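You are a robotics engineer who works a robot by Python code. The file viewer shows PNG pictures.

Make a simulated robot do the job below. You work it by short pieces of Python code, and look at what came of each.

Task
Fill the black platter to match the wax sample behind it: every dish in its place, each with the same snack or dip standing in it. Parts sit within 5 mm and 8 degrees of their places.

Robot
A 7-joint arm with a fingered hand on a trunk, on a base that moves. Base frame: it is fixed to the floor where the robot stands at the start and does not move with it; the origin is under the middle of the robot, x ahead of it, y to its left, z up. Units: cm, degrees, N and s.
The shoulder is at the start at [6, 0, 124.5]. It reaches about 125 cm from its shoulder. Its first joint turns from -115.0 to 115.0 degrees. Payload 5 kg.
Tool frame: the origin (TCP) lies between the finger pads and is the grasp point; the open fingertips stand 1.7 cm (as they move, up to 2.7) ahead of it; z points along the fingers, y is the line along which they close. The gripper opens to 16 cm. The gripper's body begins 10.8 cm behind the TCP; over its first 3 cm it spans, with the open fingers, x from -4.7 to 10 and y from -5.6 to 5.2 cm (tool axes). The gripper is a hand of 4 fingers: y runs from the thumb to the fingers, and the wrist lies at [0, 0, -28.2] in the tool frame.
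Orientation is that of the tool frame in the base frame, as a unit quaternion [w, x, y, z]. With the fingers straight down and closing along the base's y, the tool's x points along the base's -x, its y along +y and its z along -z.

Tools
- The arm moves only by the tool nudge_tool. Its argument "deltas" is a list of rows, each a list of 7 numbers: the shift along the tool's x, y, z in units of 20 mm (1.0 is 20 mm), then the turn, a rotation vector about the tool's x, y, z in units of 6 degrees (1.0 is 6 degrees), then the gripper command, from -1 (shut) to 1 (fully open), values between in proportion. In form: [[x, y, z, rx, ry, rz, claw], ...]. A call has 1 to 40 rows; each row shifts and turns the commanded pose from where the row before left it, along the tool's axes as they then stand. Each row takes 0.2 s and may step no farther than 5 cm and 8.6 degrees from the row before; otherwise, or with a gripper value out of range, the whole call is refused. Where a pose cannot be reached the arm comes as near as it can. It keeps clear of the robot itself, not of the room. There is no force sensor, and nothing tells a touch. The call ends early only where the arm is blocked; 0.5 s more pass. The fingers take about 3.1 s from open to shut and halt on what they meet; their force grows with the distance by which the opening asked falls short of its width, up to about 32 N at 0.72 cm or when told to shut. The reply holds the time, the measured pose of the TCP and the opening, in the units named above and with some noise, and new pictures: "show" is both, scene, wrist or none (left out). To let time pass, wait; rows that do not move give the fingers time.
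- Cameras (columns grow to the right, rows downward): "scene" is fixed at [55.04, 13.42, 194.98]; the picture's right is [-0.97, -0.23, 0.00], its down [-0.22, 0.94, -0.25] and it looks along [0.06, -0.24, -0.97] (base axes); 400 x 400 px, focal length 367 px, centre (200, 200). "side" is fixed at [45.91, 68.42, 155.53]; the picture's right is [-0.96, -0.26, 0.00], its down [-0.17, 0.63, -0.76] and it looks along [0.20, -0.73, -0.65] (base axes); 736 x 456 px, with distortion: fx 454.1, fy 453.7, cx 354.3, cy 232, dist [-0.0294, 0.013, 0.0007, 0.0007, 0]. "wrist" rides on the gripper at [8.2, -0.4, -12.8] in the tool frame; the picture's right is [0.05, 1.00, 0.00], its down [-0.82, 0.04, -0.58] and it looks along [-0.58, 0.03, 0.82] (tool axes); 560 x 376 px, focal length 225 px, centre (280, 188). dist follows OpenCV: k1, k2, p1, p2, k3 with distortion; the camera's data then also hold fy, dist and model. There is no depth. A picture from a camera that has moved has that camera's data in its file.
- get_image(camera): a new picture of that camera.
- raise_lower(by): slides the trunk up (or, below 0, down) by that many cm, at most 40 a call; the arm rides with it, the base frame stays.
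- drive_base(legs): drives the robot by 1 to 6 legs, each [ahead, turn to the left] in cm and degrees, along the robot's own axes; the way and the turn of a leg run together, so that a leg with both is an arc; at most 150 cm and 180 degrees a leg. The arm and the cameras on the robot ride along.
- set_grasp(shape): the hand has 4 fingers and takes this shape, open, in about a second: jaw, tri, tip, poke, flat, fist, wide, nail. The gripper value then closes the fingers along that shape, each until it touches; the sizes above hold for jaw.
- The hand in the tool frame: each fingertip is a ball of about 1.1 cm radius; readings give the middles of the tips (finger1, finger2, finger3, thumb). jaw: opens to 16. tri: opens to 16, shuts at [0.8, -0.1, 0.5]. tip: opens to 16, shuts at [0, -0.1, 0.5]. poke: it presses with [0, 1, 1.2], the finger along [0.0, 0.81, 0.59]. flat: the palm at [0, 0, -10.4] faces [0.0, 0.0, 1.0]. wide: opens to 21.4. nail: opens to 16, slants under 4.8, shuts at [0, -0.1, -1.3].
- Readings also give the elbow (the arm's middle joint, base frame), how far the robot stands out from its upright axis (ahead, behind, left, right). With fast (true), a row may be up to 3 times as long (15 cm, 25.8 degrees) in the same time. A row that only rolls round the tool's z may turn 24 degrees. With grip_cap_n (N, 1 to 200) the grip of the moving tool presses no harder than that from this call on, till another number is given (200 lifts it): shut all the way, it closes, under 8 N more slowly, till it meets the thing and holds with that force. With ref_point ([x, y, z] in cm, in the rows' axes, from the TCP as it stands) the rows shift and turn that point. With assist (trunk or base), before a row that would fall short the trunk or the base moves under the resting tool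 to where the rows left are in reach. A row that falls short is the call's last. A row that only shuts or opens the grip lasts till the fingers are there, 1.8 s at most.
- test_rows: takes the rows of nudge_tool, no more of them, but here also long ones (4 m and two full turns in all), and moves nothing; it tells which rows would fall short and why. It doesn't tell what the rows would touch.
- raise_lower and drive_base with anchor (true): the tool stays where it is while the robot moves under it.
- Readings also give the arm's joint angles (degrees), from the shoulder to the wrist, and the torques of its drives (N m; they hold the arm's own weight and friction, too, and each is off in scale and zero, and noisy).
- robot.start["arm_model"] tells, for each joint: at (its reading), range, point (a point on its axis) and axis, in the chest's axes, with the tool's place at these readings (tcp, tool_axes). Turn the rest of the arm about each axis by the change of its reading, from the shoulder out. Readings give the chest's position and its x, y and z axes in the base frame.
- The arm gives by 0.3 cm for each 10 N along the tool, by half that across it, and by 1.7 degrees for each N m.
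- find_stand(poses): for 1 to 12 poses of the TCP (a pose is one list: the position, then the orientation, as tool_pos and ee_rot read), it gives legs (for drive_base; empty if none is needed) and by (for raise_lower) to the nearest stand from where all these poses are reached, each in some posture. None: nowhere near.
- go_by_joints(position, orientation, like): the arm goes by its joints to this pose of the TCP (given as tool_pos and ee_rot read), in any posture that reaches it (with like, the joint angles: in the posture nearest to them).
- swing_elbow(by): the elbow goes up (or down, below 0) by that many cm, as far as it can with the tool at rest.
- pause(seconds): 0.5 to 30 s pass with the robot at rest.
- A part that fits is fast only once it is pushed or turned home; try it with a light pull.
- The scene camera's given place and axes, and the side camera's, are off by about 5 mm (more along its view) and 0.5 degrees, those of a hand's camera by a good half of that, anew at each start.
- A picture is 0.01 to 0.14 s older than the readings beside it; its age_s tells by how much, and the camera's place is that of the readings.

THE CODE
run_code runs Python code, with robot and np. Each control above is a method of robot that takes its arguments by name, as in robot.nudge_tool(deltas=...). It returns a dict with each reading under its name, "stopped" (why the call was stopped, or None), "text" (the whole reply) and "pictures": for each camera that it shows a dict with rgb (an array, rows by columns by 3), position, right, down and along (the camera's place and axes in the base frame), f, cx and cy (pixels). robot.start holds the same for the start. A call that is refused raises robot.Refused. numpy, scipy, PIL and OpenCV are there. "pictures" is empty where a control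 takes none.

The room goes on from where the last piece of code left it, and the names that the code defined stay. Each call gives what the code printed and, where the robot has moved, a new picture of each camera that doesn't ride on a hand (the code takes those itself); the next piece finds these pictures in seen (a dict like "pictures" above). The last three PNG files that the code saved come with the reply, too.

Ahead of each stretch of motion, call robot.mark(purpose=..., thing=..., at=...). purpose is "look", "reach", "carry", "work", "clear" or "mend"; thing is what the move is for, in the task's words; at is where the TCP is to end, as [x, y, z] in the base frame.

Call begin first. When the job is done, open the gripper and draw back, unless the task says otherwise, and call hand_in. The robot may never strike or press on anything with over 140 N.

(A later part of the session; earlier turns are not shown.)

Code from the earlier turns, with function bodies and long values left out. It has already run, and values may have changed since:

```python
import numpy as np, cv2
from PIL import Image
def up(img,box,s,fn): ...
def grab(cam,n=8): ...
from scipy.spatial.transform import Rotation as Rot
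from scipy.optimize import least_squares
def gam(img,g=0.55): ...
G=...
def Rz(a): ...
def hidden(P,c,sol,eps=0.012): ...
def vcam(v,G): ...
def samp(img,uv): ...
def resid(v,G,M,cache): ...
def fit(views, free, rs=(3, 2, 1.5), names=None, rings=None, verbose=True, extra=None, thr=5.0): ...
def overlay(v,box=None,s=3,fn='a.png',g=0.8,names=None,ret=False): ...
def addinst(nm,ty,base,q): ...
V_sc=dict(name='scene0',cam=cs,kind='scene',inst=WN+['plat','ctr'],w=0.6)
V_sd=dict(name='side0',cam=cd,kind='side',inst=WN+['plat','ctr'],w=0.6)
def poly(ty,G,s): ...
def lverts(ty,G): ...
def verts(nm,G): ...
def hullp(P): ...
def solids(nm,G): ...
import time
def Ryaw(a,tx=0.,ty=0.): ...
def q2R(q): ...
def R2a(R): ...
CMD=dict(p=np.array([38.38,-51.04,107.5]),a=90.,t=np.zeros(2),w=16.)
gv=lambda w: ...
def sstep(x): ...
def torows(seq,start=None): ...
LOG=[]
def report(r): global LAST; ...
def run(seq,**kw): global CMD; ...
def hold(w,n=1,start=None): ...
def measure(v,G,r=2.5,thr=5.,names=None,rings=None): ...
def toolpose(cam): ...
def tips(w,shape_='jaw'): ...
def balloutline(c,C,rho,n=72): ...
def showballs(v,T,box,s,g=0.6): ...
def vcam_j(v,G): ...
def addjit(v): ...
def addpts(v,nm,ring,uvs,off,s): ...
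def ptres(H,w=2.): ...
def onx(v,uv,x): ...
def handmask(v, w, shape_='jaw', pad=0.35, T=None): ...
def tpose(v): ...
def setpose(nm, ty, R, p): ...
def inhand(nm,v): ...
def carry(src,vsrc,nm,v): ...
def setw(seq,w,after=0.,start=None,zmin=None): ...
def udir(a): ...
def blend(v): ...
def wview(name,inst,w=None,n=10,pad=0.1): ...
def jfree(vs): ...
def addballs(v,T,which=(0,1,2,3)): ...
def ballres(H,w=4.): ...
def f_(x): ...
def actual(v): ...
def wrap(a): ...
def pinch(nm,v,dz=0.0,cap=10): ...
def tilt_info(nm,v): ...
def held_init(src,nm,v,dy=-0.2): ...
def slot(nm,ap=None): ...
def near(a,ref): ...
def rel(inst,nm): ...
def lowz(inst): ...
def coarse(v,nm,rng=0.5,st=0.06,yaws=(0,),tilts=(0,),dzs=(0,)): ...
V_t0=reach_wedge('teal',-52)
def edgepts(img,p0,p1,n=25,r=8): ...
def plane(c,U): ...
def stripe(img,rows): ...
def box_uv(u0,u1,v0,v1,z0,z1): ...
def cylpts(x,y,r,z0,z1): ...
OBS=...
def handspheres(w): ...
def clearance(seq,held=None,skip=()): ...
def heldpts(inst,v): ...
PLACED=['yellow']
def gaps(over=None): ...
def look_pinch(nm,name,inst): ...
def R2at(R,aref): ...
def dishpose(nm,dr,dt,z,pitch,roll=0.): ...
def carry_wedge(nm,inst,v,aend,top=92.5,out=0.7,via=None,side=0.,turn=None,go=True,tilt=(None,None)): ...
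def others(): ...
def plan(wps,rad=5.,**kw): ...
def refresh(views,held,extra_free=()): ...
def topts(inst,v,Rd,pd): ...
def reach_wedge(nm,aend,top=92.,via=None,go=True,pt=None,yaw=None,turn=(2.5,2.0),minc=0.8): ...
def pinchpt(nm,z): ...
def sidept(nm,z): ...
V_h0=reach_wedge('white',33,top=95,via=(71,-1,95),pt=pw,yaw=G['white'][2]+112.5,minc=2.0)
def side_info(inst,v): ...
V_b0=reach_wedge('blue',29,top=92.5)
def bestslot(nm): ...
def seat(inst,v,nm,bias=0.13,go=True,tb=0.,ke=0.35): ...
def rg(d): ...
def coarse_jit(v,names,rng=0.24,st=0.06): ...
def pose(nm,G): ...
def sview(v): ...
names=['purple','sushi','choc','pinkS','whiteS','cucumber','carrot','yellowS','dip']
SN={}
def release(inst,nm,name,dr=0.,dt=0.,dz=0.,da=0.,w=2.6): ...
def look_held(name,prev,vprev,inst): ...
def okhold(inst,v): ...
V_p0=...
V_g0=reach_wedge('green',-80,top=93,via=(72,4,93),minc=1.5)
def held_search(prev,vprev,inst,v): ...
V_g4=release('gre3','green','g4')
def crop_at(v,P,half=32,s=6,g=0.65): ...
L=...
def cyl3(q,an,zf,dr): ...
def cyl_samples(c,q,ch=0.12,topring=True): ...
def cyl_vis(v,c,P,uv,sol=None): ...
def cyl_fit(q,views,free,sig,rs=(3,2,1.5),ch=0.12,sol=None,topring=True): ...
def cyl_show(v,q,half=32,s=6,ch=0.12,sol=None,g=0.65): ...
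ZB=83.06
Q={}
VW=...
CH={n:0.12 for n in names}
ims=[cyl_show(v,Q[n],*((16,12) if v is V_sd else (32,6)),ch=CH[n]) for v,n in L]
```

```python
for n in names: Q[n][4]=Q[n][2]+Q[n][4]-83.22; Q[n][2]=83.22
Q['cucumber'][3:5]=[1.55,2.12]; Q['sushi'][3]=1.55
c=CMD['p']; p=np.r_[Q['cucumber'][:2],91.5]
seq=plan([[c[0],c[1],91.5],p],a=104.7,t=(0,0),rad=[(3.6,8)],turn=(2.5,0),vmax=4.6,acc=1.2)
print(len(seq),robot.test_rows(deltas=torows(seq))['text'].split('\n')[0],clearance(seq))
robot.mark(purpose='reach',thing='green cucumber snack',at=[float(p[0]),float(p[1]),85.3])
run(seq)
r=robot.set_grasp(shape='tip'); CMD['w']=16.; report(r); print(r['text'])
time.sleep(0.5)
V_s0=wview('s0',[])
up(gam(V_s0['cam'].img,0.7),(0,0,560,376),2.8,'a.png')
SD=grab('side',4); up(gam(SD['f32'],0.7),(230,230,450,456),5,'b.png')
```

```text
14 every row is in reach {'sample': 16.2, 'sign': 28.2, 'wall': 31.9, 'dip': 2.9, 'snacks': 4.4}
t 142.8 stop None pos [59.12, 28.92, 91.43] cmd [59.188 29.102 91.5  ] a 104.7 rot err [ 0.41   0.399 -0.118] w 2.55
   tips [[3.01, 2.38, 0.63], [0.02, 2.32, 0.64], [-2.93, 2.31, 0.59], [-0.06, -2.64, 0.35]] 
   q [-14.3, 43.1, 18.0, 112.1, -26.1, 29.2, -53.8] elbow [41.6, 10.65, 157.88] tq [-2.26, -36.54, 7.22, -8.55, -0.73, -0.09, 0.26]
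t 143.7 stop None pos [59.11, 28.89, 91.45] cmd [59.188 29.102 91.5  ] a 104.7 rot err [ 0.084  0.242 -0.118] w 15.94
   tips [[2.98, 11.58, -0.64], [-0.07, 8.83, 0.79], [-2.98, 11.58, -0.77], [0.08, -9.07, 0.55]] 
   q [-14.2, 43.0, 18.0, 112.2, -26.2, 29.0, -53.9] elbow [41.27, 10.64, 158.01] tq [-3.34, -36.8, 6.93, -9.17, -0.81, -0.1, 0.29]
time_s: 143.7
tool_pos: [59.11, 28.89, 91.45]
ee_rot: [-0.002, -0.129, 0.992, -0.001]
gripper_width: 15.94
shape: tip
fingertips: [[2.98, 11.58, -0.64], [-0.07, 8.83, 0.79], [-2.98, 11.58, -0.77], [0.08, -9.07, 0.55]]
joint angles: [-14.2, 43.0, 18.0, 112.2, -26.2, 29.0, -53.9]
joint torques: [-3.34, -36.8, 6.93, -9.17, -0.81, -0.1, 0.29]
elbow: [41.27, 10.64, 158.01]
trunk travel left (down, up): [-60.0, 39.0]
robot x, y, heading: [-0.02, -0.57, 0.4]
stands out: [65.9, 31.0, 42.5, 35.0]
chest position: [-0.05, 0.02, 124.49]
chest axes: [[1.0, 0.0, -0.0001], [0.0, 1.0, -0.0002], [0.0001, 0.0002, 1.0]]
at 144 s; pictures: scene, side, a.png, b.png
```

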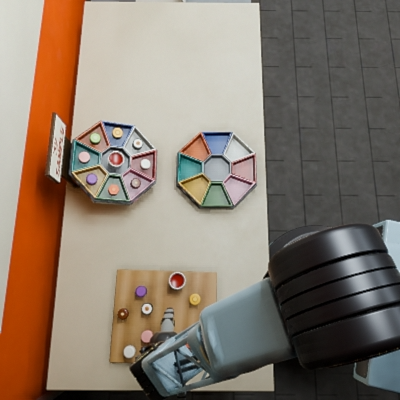

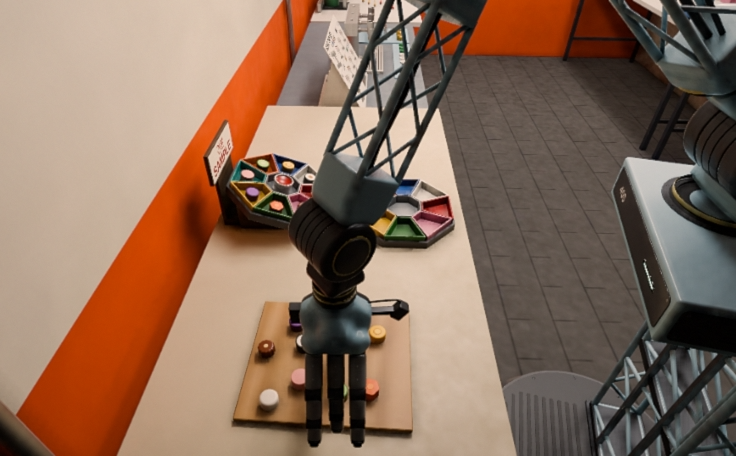

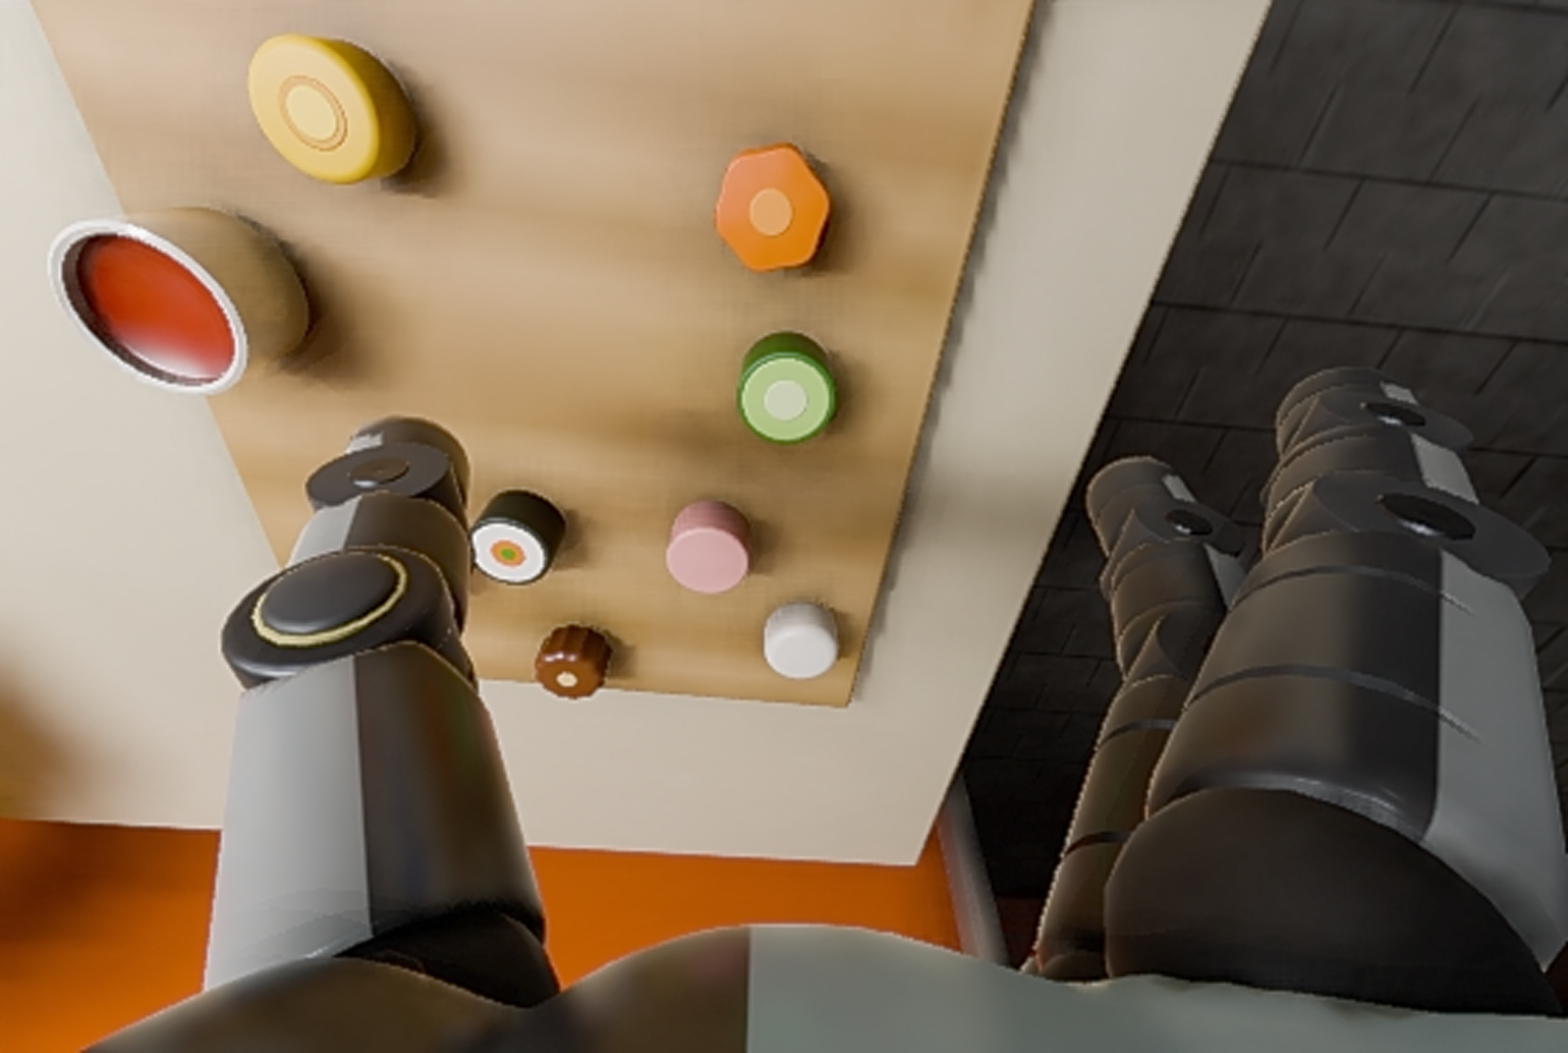

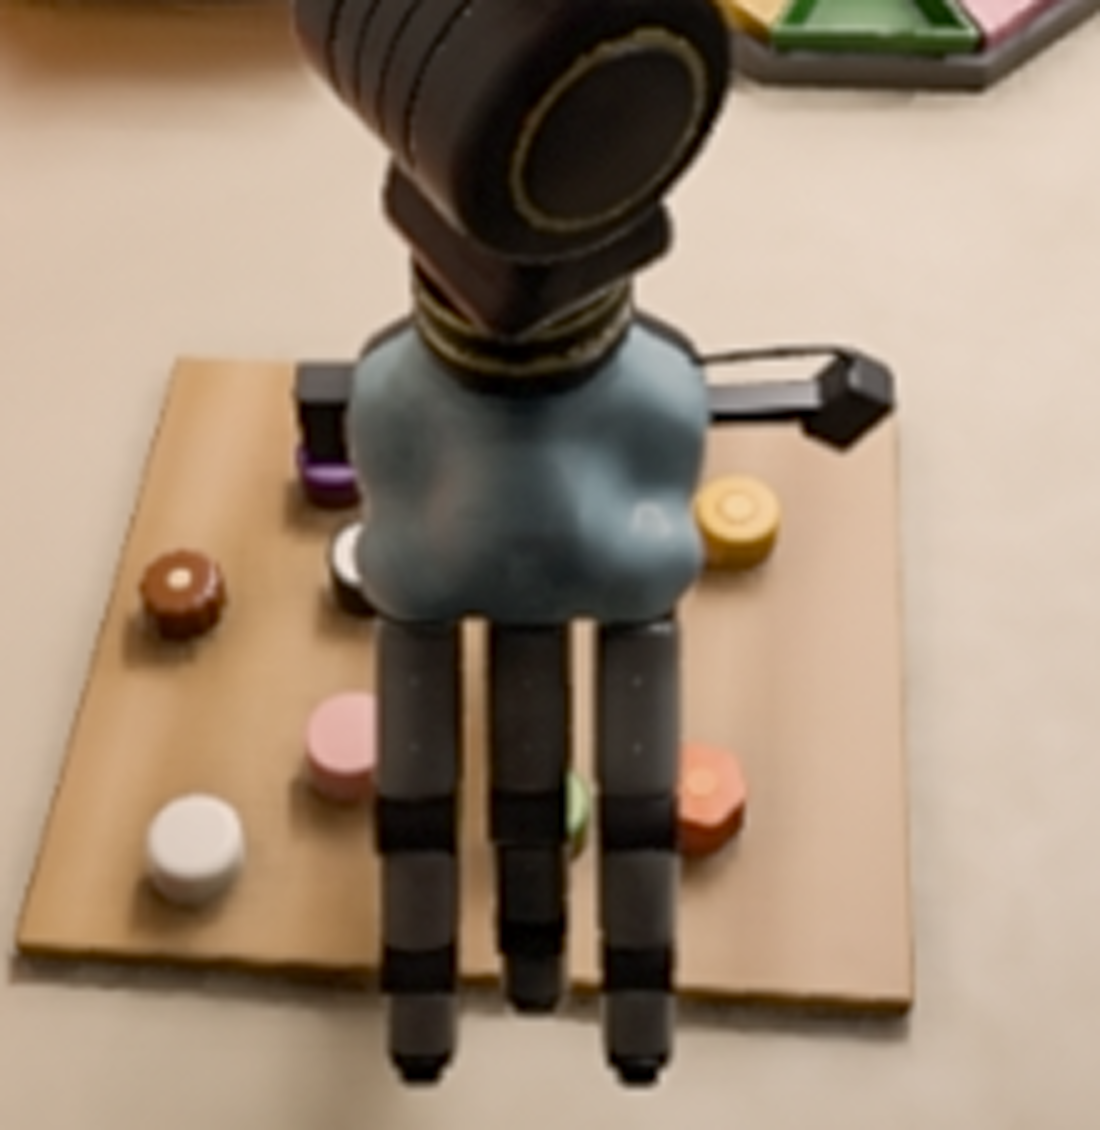

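```python
def chains(w):
    I=lambda a,b,c_:np.interp(w,[0,12,16],[a,b,c_]); ch=[]
    ch.append(([[0,w/2+1.1,0.6],[0,I(2.8,7.5,9.0),I(-1.7,-2.3,-2.3)],[0,I(4.3,6.9,7.6),I(-5.5,-6.5,-6.3)],[0,4.2,-11.5]],[1.1,1.4,1.7,1.7]))
    ch.append(([[0,-w/2-1.3,0.4],[0,I(-2.6,-7.2,-9.0),I(-2,-2.3,-2.3)],[0,I(-4.9,-7.3,-8.2),I(-5.3,-6.4,-6.3)],[0,-4.2,-11.5]],[1.3,1.7,2.1,1.9]))
    for x in(3,-3): ch.append(([[x,IDLE[0],IDLE[1]],[x,IDLE[0]-1.0,IDLE[1]-2.7],[x,8.3,-6.9],[x,4.2,-11.5]],[1.3,1.5,1.7,1.7]))
    return ch
IDLE=[11.8,-0.7]
def handspheres(w):
    out=[]
    for P,R in chains(w):
        P=np.array(P,float)
        for k in range(3):
            for u in np.linspace(0,1,4): out.append([*(P[k]+(P[k+1]-P[k])*u),R[k]+(R[k+1]-R[k])*u])
    return np.array(out+[[8.7,-0.4,-13.3,2.2],[6,0,-14,1.5],[-5.5,0,-15,2],[0,0,-15,6],[0,0,-22,4.5],[0,0,-28,6]])
def handmask(v,w,pad=0.1):
    c=vcam(v,G); Rt,pt=toolpose(vcam_j(v,G)); m=np.zeros((376,560),np.uint8)
    for P,R in chains(w):
        P=np.array(P,float)
        for k in range(3):
            for u in np.linspace(0,1,9):
                C=pt+Rt@(P[k]+(P[k+1]-P[k])*u); rho=R[k]+(R[k+1]-R[k])*u+pad
                if ((C-c.p)@c.R[2])<rho+0.3: continue
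                cv2.fillPoly(m,[np.clip(balloutline(c,C,rho,24),-3000,3000).astype(np.int32)],1)
    m[325:]=1; return m>0
V_s0['mask']=handmask(V_s0,15.6)
for n in names:
    vs=VW[n]+([V_s0] if n!='purple' else [])
    Q[n]=cyl_fit(Q[n],[V_sc,V_sd]+vs,[0,1,2,3,4],[0.3,0.3,0.1,0.1,0.3],ch=CH[n],rs=(2.5,1.5,1.2),topring=n in('purple','pinkS','yellowS')); print(n,Q[n][:5],'top',Q[n][2]+Q[n][4])
ims=[cyl_show(V_s0,Q[n],*((48,4) if n in('dip','yellowS') else (32,6)),ch=CH[n]) for n in names if n!='purple']
Image.fromarray(np.vstack([np.hstack(ims[i:i+4]) for i in(0,4)])).save('a.png')
def lobes(v,R,p,r0,r1,n,chan):
    # outline radius of a top face, as a function of angle in the plane (R,p)
    c=vcam(v,G); an=np.linspace(0,2*np.pi,120,endpoint=False); rr=np.linspace(r0,r1,60)
    P=p+(rr[None,:,None]*np.c_[np.cos(an),np.sin(an),0*an][:,None])@R.T; pr=samp(c.img,c.proj(P))@np.array(chan,np.float32)
    g=pr[:,:-6]-pr[:,6:]; rad=rr[3:-3][g.argmax(1)]
    A=np.c_[np.ones(120),np.cos(an),np.sin(an),np.cos(2*an),np.sin(2*an),np.cos(n*an),np.sin(n*an)]; x=np.linalg.lstsq(A,rad,rcond=None)[0]
    return 'mean r %.2f lobe amp %.3f lobe at %.1f centre off'%(x[0],np.hypot(x[5],x[6]),np.degrees(np.arctan2(x[6],x[5]))/n),x[1:3]
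qc=Q['carrot']; print(lobes(V_s0,np.eye(3),qc[:3]+[0,0,qc[4]],1.0,2.1,6,[1,0,-0.6]))
RS,pS=pose('Splat',G); Rg=RS@Rz(90); pg=pS+Rg@np.array([9.03,0,G['pd'][3]+2.5])
for v in(V_sc,V_sd,V_h0): print(v['name'],lobes(v,Rg,pg,0.9,2.2,6,[1,-0.5,0]))
```

```text
purple [71.293 16.7   83.227  1.582  2.079] top 85.3061052335645
sushi [68.249 20.934 83.179  1.559  2.04 ] top 85.21916524190685
choc [74.66  23.919 83.4    1.539  1.731] top 85.13104756856045
pinkS [66.352 28.209 83.306  1.59   2.038] top 85.34473715932721
whiteS [70.214 33.285 83.32   1.622  1.858] top 85.17780621442354
cucumber [59.028 29.027 83.278  1.501  2.17 ] top 85.44844619699373
carrot [54.142 26.942 83.158  1.529  1.955] top 85.11284130656091
yellowS [55.495 15.326 83.353  1.632  1.921] top 85.27414303484672
dip [61.562 11.524 83.294  2.184  3.442] top 86.735833538495
('mean r 1.52 lobe amp 0.063 lobe at -2.3 centre off', array([-0.063, -0.005]))
scene0 ('mean r 1.50 lobe amp 0.049 lobe at -26.7 centre off', array([-0.009, -0.001]))
side0 ('mean r 1.59 lobe amp 0.052 lobe at 29.3 centre off', array([0.082, 0.01 ]))
white_h ('mean r 1.50 lobe amp 0.049 lobe at -29.8 centre off', array([ 0.283, -0.162]))
at 144 s; pictures: a.png
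```

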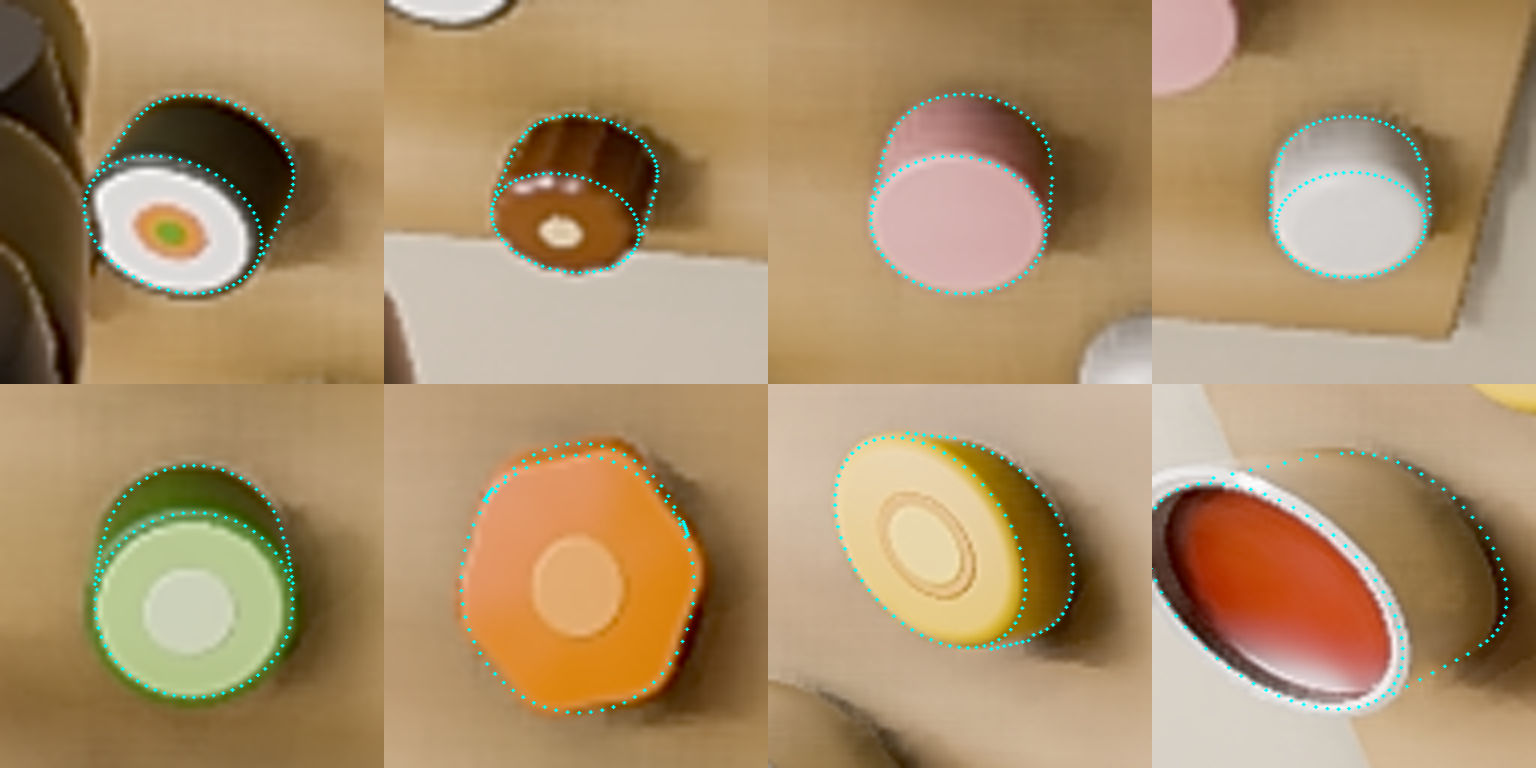

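```python
ZB=83.26; HS=2.0
for n in names:
    if n=='dip': Q[n][2:5]=[ZB,2.22,3.47]; continue
    Q[n][2:5]=[ZB,1.6,HS]
    Q[n]=cyl_fit(Q[n],[V_sc,V_sd]+VW[n]+([V_s0] if n!='purple' else []),[0,1],[0.3,0.3],ch=CH[n],rs=(1.5,1.2),topring=False); print(n,Q[n][:2])
OBS.pop('snacks',None)
def setobs(n): q=Q[n]; OBS[n]=hullp(cylpts(q[0],q[1],q[3]+0.05,q[2],q[2]+q[4]))
for n in names: setobs(n)
OBS['dishes']=hullp(cylpts(G['plat'][0],G['plat'][1],13.6,82,85.4))
DISH={'cucumber':'orange','yellowS':'blue','whiteS':'red','sushi':'white','choc':'pink','carrot':'green','purple':'yellow','pinkS':'teal'}
LABEL={'cucumber':'green cucumber snack','yellowS':'yellow snack','whiteS':'white snack','sushi':'sushi roll snack','choc':'brown chocolate snack','carrot':'orange carrot snack','purple':'purple snack','pinkS':'pink snack','dip':'red dip'}
def posecl(p,a,w,skip=()):
    Sx=handspheres(w); C=np.array(p)+Sx[:,:3]@Ryaw(a).T
    r={k:((C@N.T-d).max(1)-Sx[:,3]).min() for k,(N,d) in OBS.items() if k not in skip}; k=min(r,key=r.get); return round(float(r[k]),1),k
p=np.r_[Q['cucumber'][:2],88.2]
seq=plan([p],w=4.8,vmax=0.35); setw(seq,4.8); print(len(seq),posecl(p-[0,0,2.95],104.7,4.8,['cucumber']))
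run(seq); time.sleep(1.0)
V_c0=wview('c0',[],4.8)
Q['cucumber']=cyl_fit(Q['cucumber'],[V_c0],[0,1],[0.3,0.3],rs=(2,1.5),topring=False); print(Q['cucumber'],actual(V_c0))
up(gam(V_c0['cam'].img,0.7),(0,0,560,376),2.5,'a.png'); Image.fromarray(cyl_show(V_c0,Q['cucumber'],48,6)).save('b.png')
```

```text
purple [71.289 16.706]
sushi [68.262 20.949]
choc [74.74  23.946]
pinkS [66.412 28.207]
whiteS [70.191 33.284]
cucumber [59.132 29.012]
carrot [54.167 26.986]
yellowS [55.502 15.311]
10 (3.2, 'carrot')
t 146.3 stop None pos [59.07, 28.95, 88.07] cmd [59.132 29.012 88.2  ] a 104.7 rot err [ 0.084  0.242 -0.118] w 5.13
   tips [[3.07, 12.14, -1.12], [-0.06, 3.18, 0.49], [-3.02, 12.21, -1.3], [0.0, -4.13, 0.42]] 
   q [-15.6, 46.2, 16.2, 111.6, -27.5, 26.3, -52.8] elbow [43.14, 11.66, 155.86] tq [-3.45, -38.28, 7.02, -9.09, -0.61, -0.1, 0.34]
[59.13  29.079 83.26   1.6    2.     0.     0.   ] (array([59.126, 28.917, 88.079]), np.float64(104.9372469203663))
at 146 s; pictures: scene, side, a.png, b.png
```

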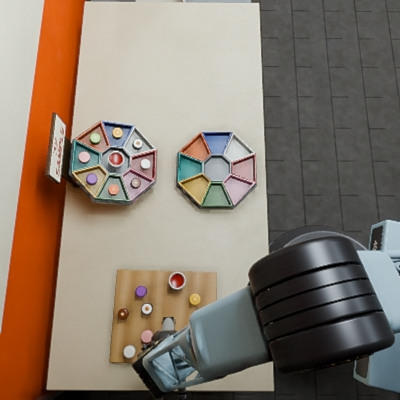

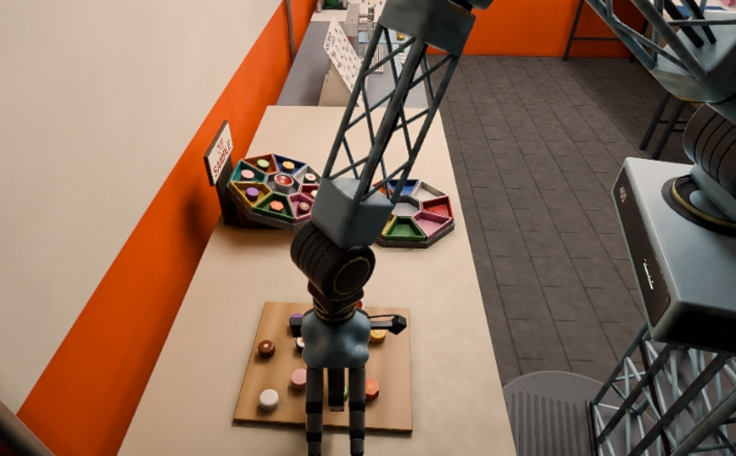

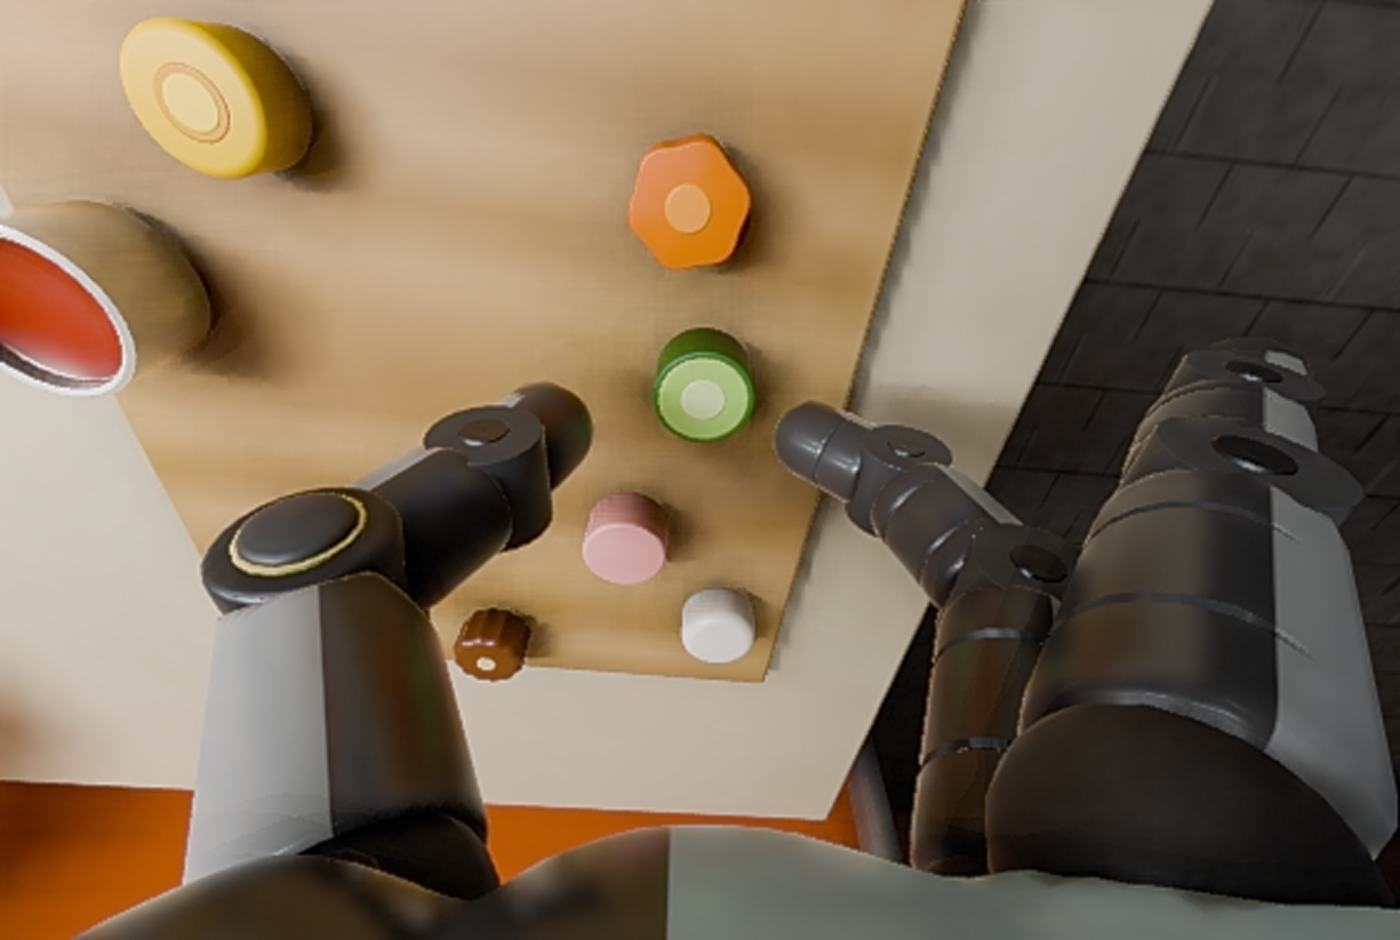

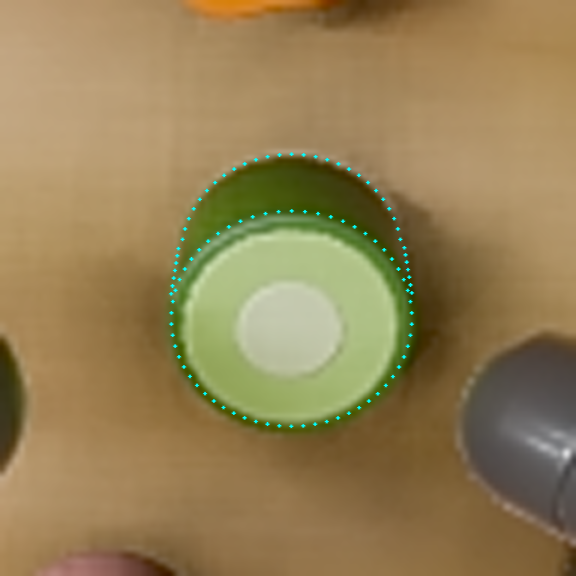

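```python
def fitball(v,C0,k):
    c=vcam(v,G); Rt,pt=tpose(v); C=np.array(C0,float); rho=G['rho'][int(k==3)]
    for r_ in(8,3):
        U=balloutline(c,pt+Rt@C,rho,72); u0=c.proj(pt+Rt@C); n=U-u0; n/=np.linalg.norm(n,axis=1,keepdims=True); an=np.degrees(np.arctan2(-n[:,1],n[:,0]))%360
        sel=((an>95)&(an<235)) if k<3 else ((an<85)|(an>325)); o=np.arange(-r_,r_+.01,0.25)
        pr=samp(c.img,U[sel][:,None]+n[sel][:,None]*o[None,:,None]).mean(2); g=pr[:,4:]-pr[:,:-4]; q=U[sel]+n[sel]*o[2:-2][g.argmax(1)][:,None]; d=c.ray(q)
        def f(x):
            X=pt+Rt@np.array([x[0],x[1],C[2]])-c.p; return np.linalg.norm(X-(d@X)[:,None]*d,axis=1)-rho
        C[:2]=least_squares(f,C[:2],loss='cauchy',f_scale=0.05).x
    return C
print(fitball(V_c0,[0,3.2,0.52],1),fitball(V_c0,[0,-4.0,0.42],3))
```

```text
[0.024 3.191 0.52 ] [-0.01 -4.18  0.42]
at 146 s; pictures: none, as the robot has not moved
```

```python
IDLE=[12.2,-1.1]
def chains(w):
    I=lambda a,b,c_:np.interp(w,[0,12,16],[a,b,c_]); ch=[]
    ch.append(([[0,w/2+0.8,0.5],[0,I(3.0,7.5,9.0),I(-1.5,-2.3,-2.3)],[0,I(5.2,6.9,7.6),I(-5.3,-6.5,-6.3)],[0,4.2,-11.5]],[1.1,1.4,1.7,1.7]))
    ch.append(([[0,-w/2-1.65,0.4],[0,I(-2.9,-7.2,-9.0),I(-2,-2.3,-2.3)],[0,I(-5.3,-7.3,-8.2),I(-5.3,-6.4,-6.3)],[0,-4.2,-11.5]],[1.3,1.7,2.1,1.9]))
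    for x in(3,-3): ch.append(([[x,IDLE[0],IDLE[1]],[x,IDLE[0]-1.2,IDLE[1]-2.6],[x,8.5,-7.1],[x,4.2,-11.5]],[1.2,1.5,1.7,1.7]))
    return ch
YOFF=-0.33
def pinch_snack(n,v,depth=0.08,cap=6,wc=2.4):
    pt,a=actual(v); q=Q[n]; tgt=np.r_[q[:2],q[2]+q[4]-depth]-YOFF*udir(a); e=pt-CMD['p']
    p=tgt-0.8*e-[0,0,0.02]; print('target',tgt,'err now',e)
    seq=plan([p],vmax=1.3,slow=(0.8,0.6)); seq+=hold(wc,1,seq[-1]); return run(seq,grip_cap_n=cap)
def snack_in_hand(n,v,q): Rt,pt=tpose(v); Rq=Rot.from_rotvec(np.radians([q[5],q[6],0])).as_matrix(); return Rt.T@(q[:3]+Rq@[0,0,q[4]]-pt),np.degrees(Rt.T@Rq[:,2])[:2]
pinch_snack('cucumber',V_c0); time.sleep(0.5)
V_c1=wview('c1',[],3.2,pad=0.05)
qh=cyl_fit(Q['cucumber'],[V_c1],[0,1],[0.4,0.4],rs=(5,3,2,1.5),topring=False); print(qh,snack_in_hand('cucumber',V_c1,qh))
Image.fromarray(cyl_show(V_c1,qh,70,6)).save('b.png')
```

```text
target [59.045 29.398 85.18 ] err now [-0.006 -0.095 -0.121]
t 148.8 stop None pos [58.95, 29.29, 85.1] cmd [59.049 29.473 85.257] a 104.7 rot err [ 0.198  0.256 -0.232] w 2.86
   tips [[3.0, 11.4, -0.56], [-0.02, 2.34, 0.59], [-2.91, 10.67, -0.03], [0.07, -2.71, 0.44]] 
   q [-17.2, 49.1, 14.7, 110.7, -28.4, 24.1, -51.5] elbow [43.96, 12.96, 153.86] tq [-2.21, -38.73, 6.56, -8.74, -0.73, -0.11, 0.26]
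[59.028 29.315 83.26   1.6    2.     0.     0.   ] (array([ 0.005, -0.012, -0.181]), array([ 0.217, -0.321]))
at 149 s; pictures: scene, side, b.png
```

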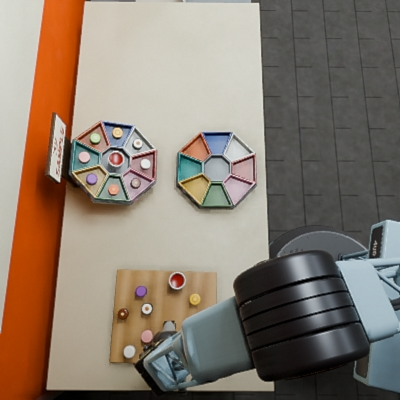

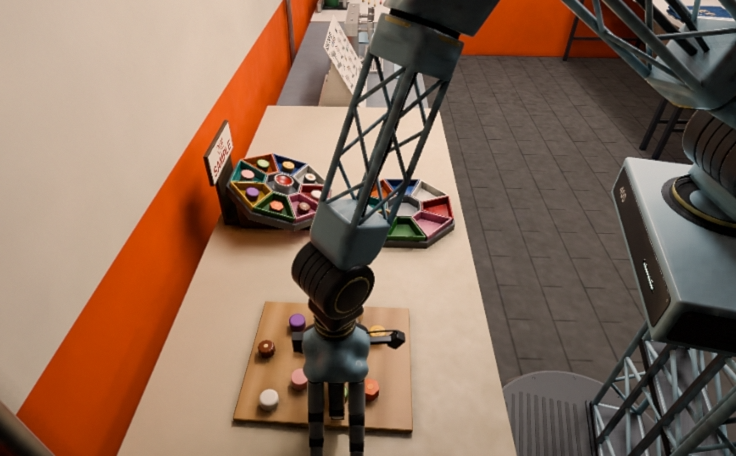

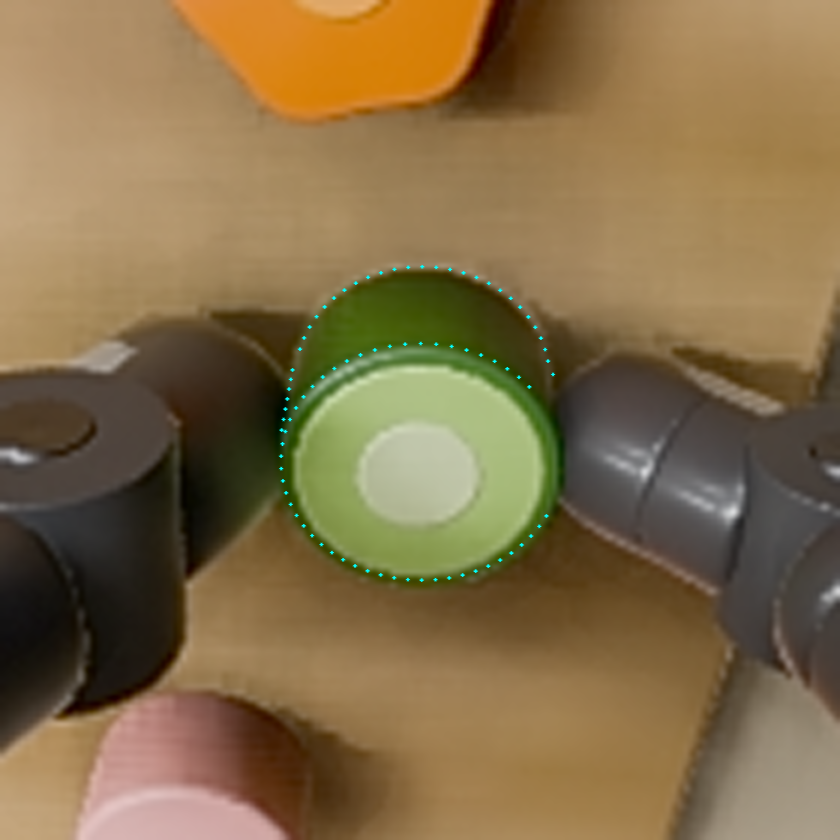

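```python
import inspect
from PIL import Image
s=grab('scene',6); d=grab('side',6); w_=grab('wrist',6)
Image.fromarray(cv2.resize(s['rgb'],None,fx=2.5,fy=2.5,interpolation=cv2.INTER_CUBIC)).save('a.png')
Image.fromarray(cv2.resize(d['rgb'],None,fx=2,fy=2,interpolation=cv2.INTER_CUBIC)).save('b.png')
Image.fromarray(cv2.resize(w_['rgb'],None,fx=2,fy=2,interpolation=cv2.INTER_CUBIC)).save('c.png')
print({k:np.round(G[k],2).tolist() for k in others()})
print([k for k in G])
```

```text
{'plat': [58.0, -25.19, 12.66, 0.0, 0.0, 0.0], 'ctrP': [57.96, -25.2, 103.37, 0.0, 0.0, 0.0], 'yellowP': [64.51, -15.04, 57.65, 0.0, 0.0, 0.0], 'tealP': [69.83, -22.62, 12.38, 0.0, 0.0, 0.0], 'orangeP': [68.28, -31.79, -31.73, 0.0, 0.0, 0.0], 'whiteP': [51.26, -35.45, -122.89, 0.0, 0.0, 0.0], 'blueP': [60.65, -37.15, -75.64, 0.0, 0.0, 0.0], 'redP': [46.0, -27.9, -166.78, 0.0, 0.0, 0.0], 'pinkP': [47.7, -18.74, 149.82, 0.0, 0.0, 0.0], 'greenP': [55.41, -13.13, 103.34, 0.0, 0.0, 0.0]}
['scene', 'side', 'wrist', 'zt', 'wd', 'dd', 'cd', 'pd', 'yellow', 'teal', 'orange', 'blue', 'white', 'red', 'green', 'pink', 'plat', 'ctr', 'tp', 'j_w0', 'j_w1', 'j_w2', 'ctr1', 'j_w3', 'j_w4', 'j_w5', 'ctr4', 'ctr5', 'j_w6', 'ctr6', 'j_w7', 'ctr7', 'ctrP', 'j_w8', 'rho', 'j_y1', 'yel1', 'j_y2', 'yel2', 'j_y3', 'yel3', 'j_y4', 'yel4', 'yellowP', 'j_y5', 'yel5', 'j_y5b', 'j_teal_h', 'j_t1', 'tea1', 'j_t2', 'tea2', 'j_t3', 'tea3', 'tealP', 'j_t4', 'tmp', 'j_orange_h', 'j_o1', 'ora1', 'j_o2', 'ora2', 'j_o3', 'ora3', 'orangeP', 'j_o4', 'j_white_h', 'j_h1', 'whi1', 'j_h2', 'whi2', 'j_h3', 'whi3', 'whiteP', 'j_h4', 'j_blue_h', 'j_b1', 'blu1', 'j_b2', 'blu2', 'j_b3', 'blu3', 'blueP', 'j_b4', 'sap', 'Splat', 'Sctr', 'Steal', 'Syellow', 'Sgreen', 'Spink', 'Sred', 'Swhite', 'Sblue', 'Sorange', 'j_red_h', 'j_r1', 'red1', 'j_r2',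 'red2', 'j_r3', 'red3', 'redP', 'j_r4', 'j_pink_h', 'j_p1', 'pin1', 'j_p2', 'pin2', 'j_p3', 'pin3', 'pinkP', 'j_p4', 'j_green_h', 'j_g1', 'gre1', 'j_g2', 'gre2', 'j_g3', 'gre3', 'greenP', 'j_g4', 'j_s0', 'j_c0', 'j_c1']
at 149 s; pictures: a.png, b.png, c.png
```

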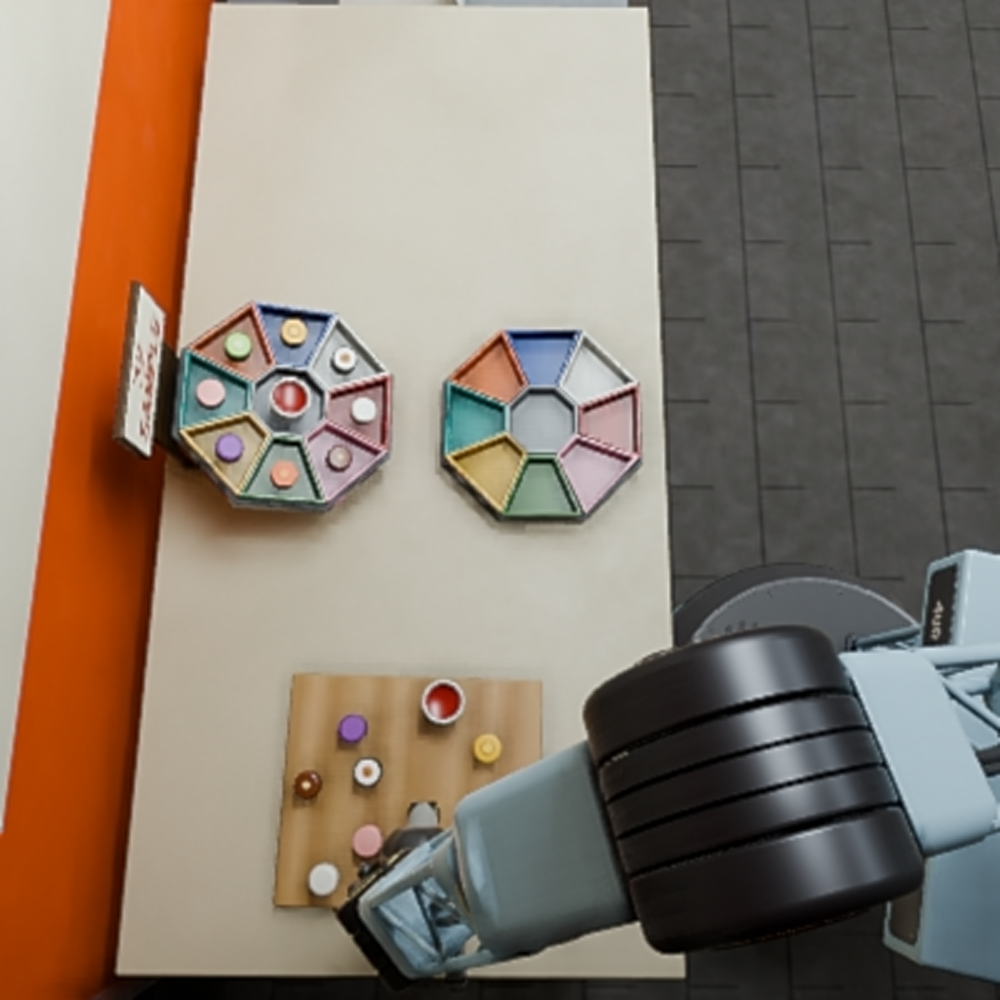

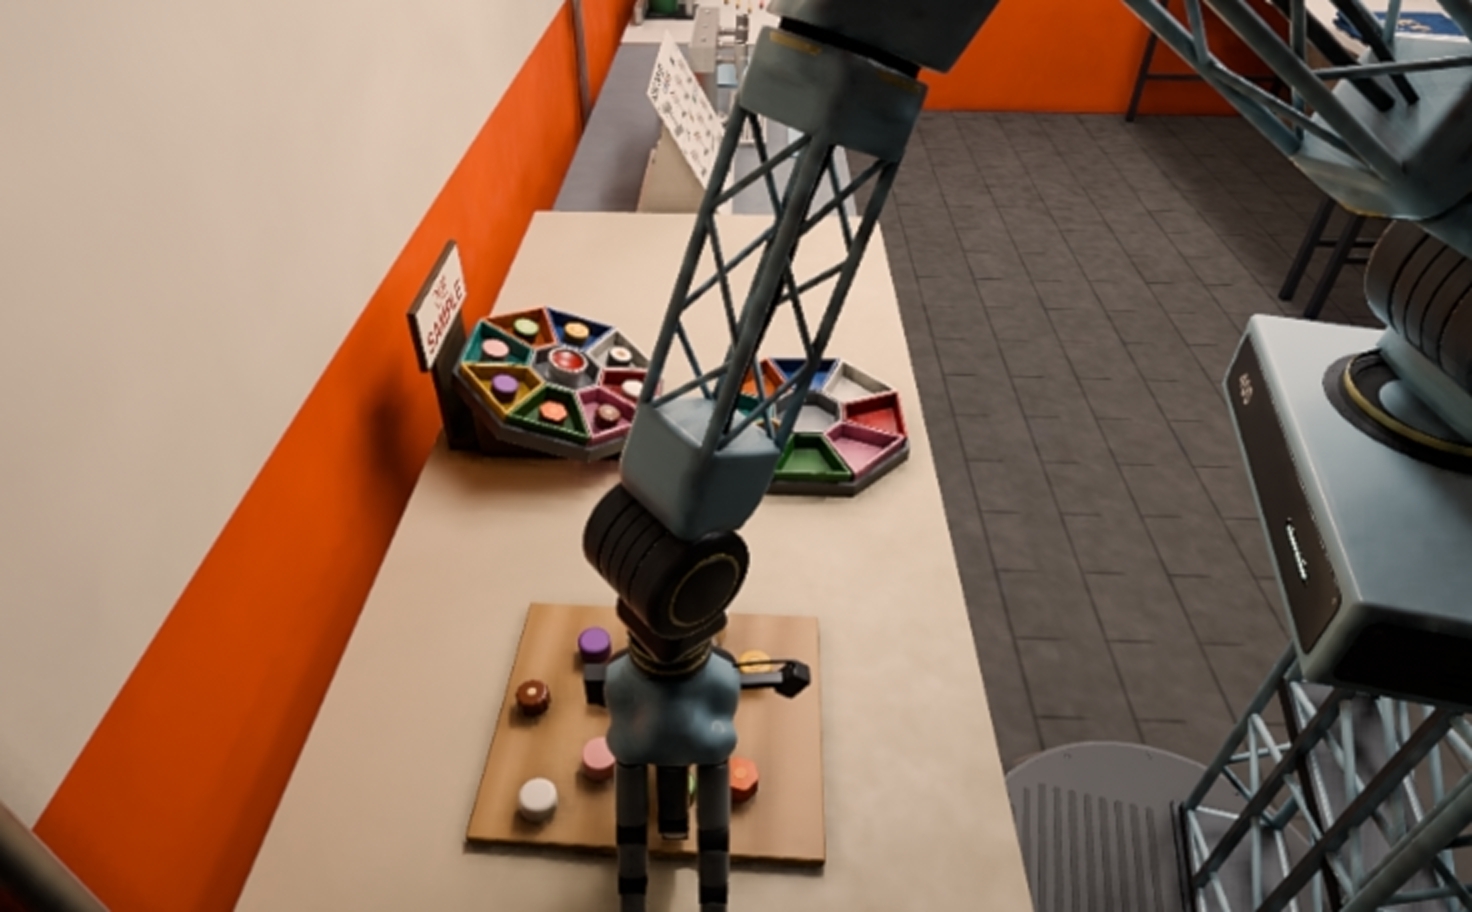

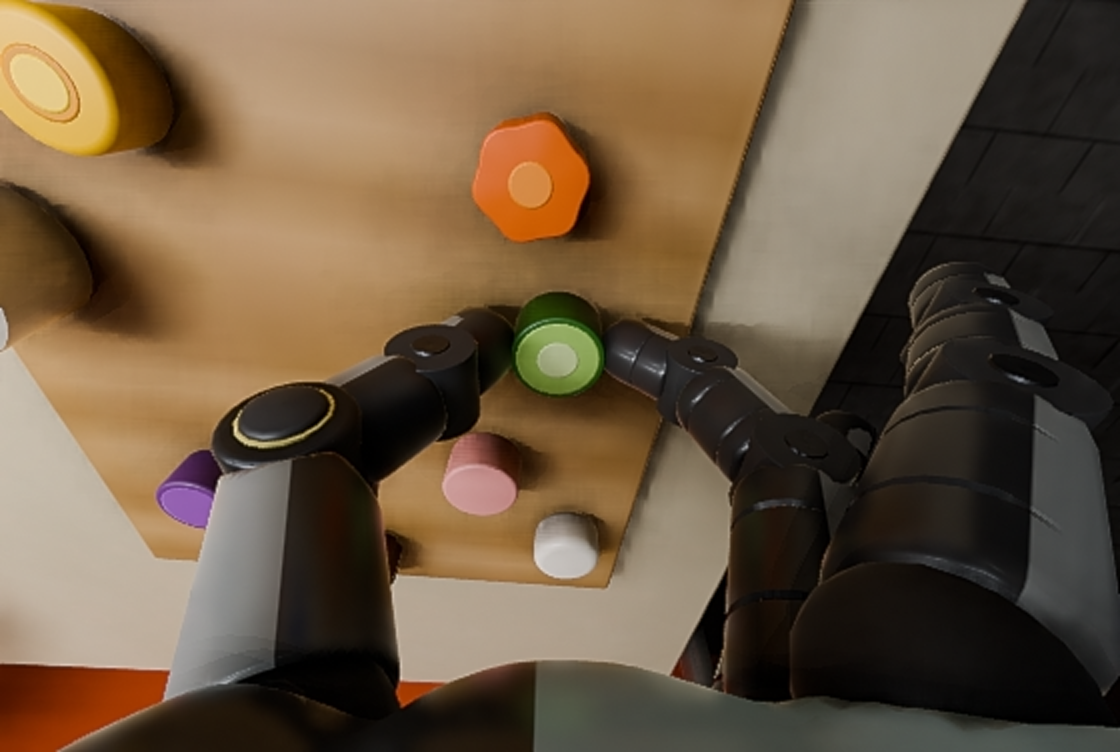

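```python
print(G['wd'],G['dd'],G['cd'],G['rho'],IDLE)
def local(nm,P):
    o,a=slot(nm); c=np.r_[G['plat'][:2],0]; d=np.asarray(P)-c; return np.c_[d@udir(a),d@udir(a+90),d[:,2]]
print(np.round(local('orange',verts('orangeP',G)),2))
def rimpts():
    out=[]
    for k in ['ctrP']+[k+'P' for k in PLACED]:
        V=verts(k,G); n=len(V)//4
        for ring in (0,1):
            for i in range(n):
                A,B=V[ring*n+i],V[ring*n+(i+1)%n]; out.append(A+(B-A)*np.linspace(0,1,80)[:,None])
    return np.vstack(out)
RIM=rimpts(); print(RIM[:,2].min(),RIM[:,2].max())
def tipsph(w):
    out=[]
    for (P,Rr),tip in zip(chains(w)[:2],([0,w/2+0.92,0.59],[0,-w/2-1.28,0.44])):
        P=np.array(P,float); d=P[1]-P[0]
        for u in np.linspace(0,1,12): out.append([*(np.array(tip)+d*u),1.1+0.1*u])
    return np.array(out)
def zmin(xy,a,w):
    S=tipsph(w); C=np.r_[xy,0]+S[:,:3]@Ryaw(a).T; dd=np.linalg.norm(C[:,None,:2]-RIM[None,:,:2],axis=2)
    h=np.where(dd<S[:,3:4],RIM[None,:,2]+np.sqrt(np.maximum(S[:,3:4]**2-dd**2,0))-C[:,2:3],0)
    return h[:12].max(),h[12:].max()
o,A=slot('orange',9.0)
for da in range(0,181,10): print(da,np.round(zmin(o[:2],A+da,2.86),2),np.round(zmin(o[:2],A+da,3.8),2))
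print([ (l['gripper_width'],l['fingertips']) for l in LOG[-4:]])
```

```text
[4.959 7.615 0.414] [0.274 2.504 0.408] [4.414] [1.031 1.263] [12.2, -1.1]
[[12.27 -5.04 85.4 ]
 [12.17  4.88 85.4 ]
 [ 4.59  1.65 85.4 ]
 [ 4.62 -1.96 85.4 ]
 [11.99 -4.63 85.4 ]
 [11.9   4.47 85.4 ]
 [ 4.86  1.47 85.4 ]
 [ 4.9  -1.78 85.4 ]
 [11.99 -4.62 82.89]
 [11.89  4.46 82.89]
 [ 4.87  1.46 82.89]
 [ 4.9  -1.78 82.89]
 [11.69 -4.18 83.3 ]
 [11.6   4.02 83.3 ]
 [ 5.16  1.27 83.3 ]
 [ 5.19 -1.57 83.3 ]]
85.39649809720984 85.39649809720984
0 [86.91 85.22] [87.08 86.4 ]
10 [86.89 85.12] [87.07 86.33]
20 [86.81 84.98] [87.05 86.14]
30 [86.62 86.17] [86.97 86.7 ]
40 [86.29 86.6 ] [86.78 86.87]
50 [85.76 86.76] [86.25 86.92]
60 [85.43 86.82] [85.9  86.94]
70 [86.08 86.83] [86.6  86.94]
80 [86.48 86.8 ] [86.9  86.93]
90 [86.73 86.71] [87.02 86.91]
100 [86.85 86.5 ] [87.06 86.83]
110 [86.89 85.78] [87.08 86.58]
120 [86.88 84.36] [87.07 85.42]
130 [86.81 85.49] [87.05 86.43]
140 [86.65 86.49] [86.99 86.8 ]
150 [86.34 86.75] [86.82 86.92]
160 [85.87 86.86] [86.37 86.94]
170 [85.6 86.9] [86.07 86.93]
180 [85.65 86.91] [86.13 86.94]
[(2.55, [[3.01, 2.38, 0.63], [0.02, 2.32, 0.64], [-2.93, 2.31, 0.59], [-0.06, -2.64, 0.35]]), (15.94, [[2.98, 11.58, -0.64], [-0.07, 8.83, 0.79], [-2.98, 11.58, -0.77], [0.08, -9.07, 0.55]]), (5.13, [[3.07, 12.14, -1.12], [-0.06, 3.18, 0.49], [-3.02, 12.21, -1.3], [0.0, -4.13, 0.42]]), (2.86, [[3.0, 11.4, -0.56], [-0.02, 2.34, 0.59], [-2.91, 10.67, -0.03], [0.07, -2.71, 0.44]])]
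at 149 s; pictures: none, as the robot has not moved
```

```python
def starget(n):
    if n=='dip': return np.r_[(G['plat'][:2]+G['ctrP'][:2])/2,0]
    k=DISH[n]; o,A=slot(k,9.0); d=G[k+'P']; o2=np.r_[d[:2],0]-3.15*udir(d[2]); return (o+o2)/2
def heldpts(n): return cylpts(0,0,Q[n][3],-0.2,Q[n][4]-0.1)
def carry_snack(n,a,zc=91.,zh=88.1,yrel=0.08,go=True,skip=()):
    T=starget(n); p=T+yrel*udir(a); p[2]=zh; p0=CMD['p']
    seq=plan([np.r_[p0[:2],zc],np.r_[p[:2],zc],p],a=a,rad=[(3.2,7.),(7.,2.2)],turn=(3.,3.),slow0=(0.8,0.9),slow=(1.,0.9))
    print(len(seq),'rows',clearance(seq[2:] if False else seq,held=heldpts(n),skip=(n,)+tuple(skip)))
    tr=robot.test_rows(deltas=torows(seq)); print(tr['text'][:300])
    if go:
        robot.mark(purpose='carry',thing=LABEL[n],at=[float(p[0]),float(p[1]),86.95]); run(seq)
    return seq
seq=carry_snack('cucumber',104.7,go=False)
for s_ in seq: print(s_['p'],round(s_['a'],1))
print(starget('cucumber'),slot('orange',9.0))
```

```text
20 rows {'sample': 8.9, 'sign': 25.3, 'wall': 31.9, 'dip': 2.4, 'purple': 6.4, 'sushi': 4.6, 'choc': 9.3, 'pinkS': 3.3, 'whiteS': 7.1, 'carrot': 2.1, 'yellowS': 3.8, 'dishes': 0.8}
every row is in reach
fingertips at the last pose, as now bent (base frame): [[59.8, -19.8, 88.7], [65.0, -27.7, 87.5], [65.8, -18.9, 88.2], [66.3, -32.7, 87.7]]
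[59.049 29.473 85.949] 104.7
[59.049 29.473 87.3  ] 104.7
[59.136 28.685 89.592] 104.7
[59.51  25.284 90.839] 104.7
[59.966 21.131 91.   ] 104.7
[60.422 16.972 91.   ] 104.7
[60.879 12.813 91.   ] 104.7
[61.336  8.654 91.   ] 104.7
[61.792  4.496 91.   ] 104.7
[62.249  0.337 91.   ] 104.7
[62.706 -3.822 91.   ] 104.7
[63.162 -7.981 91.   ] 104.7
[ 63.619 -12.14   91.   ] 104.7
[ 64.076 -16.299  91.   ] 104.7
[ 64.532 -20.458  91.   ] 104.7
[ 64.984 -24.57   90.97 ] 104.7
[ 65.338 -27.789  90.579] 104.7
[ 65.54  -29.636  89.681] 104.7
[ 65.579 -29.99   88.739] 104.7
[ 65.579 -29.99   88.1  ] 104.7
[ 65.6   -30.068   0.   ] (array([ 65.6  , -30.002,   0.   ]), np.float64(327.6563176981202))
at 149 s; pictures: scene, side
```

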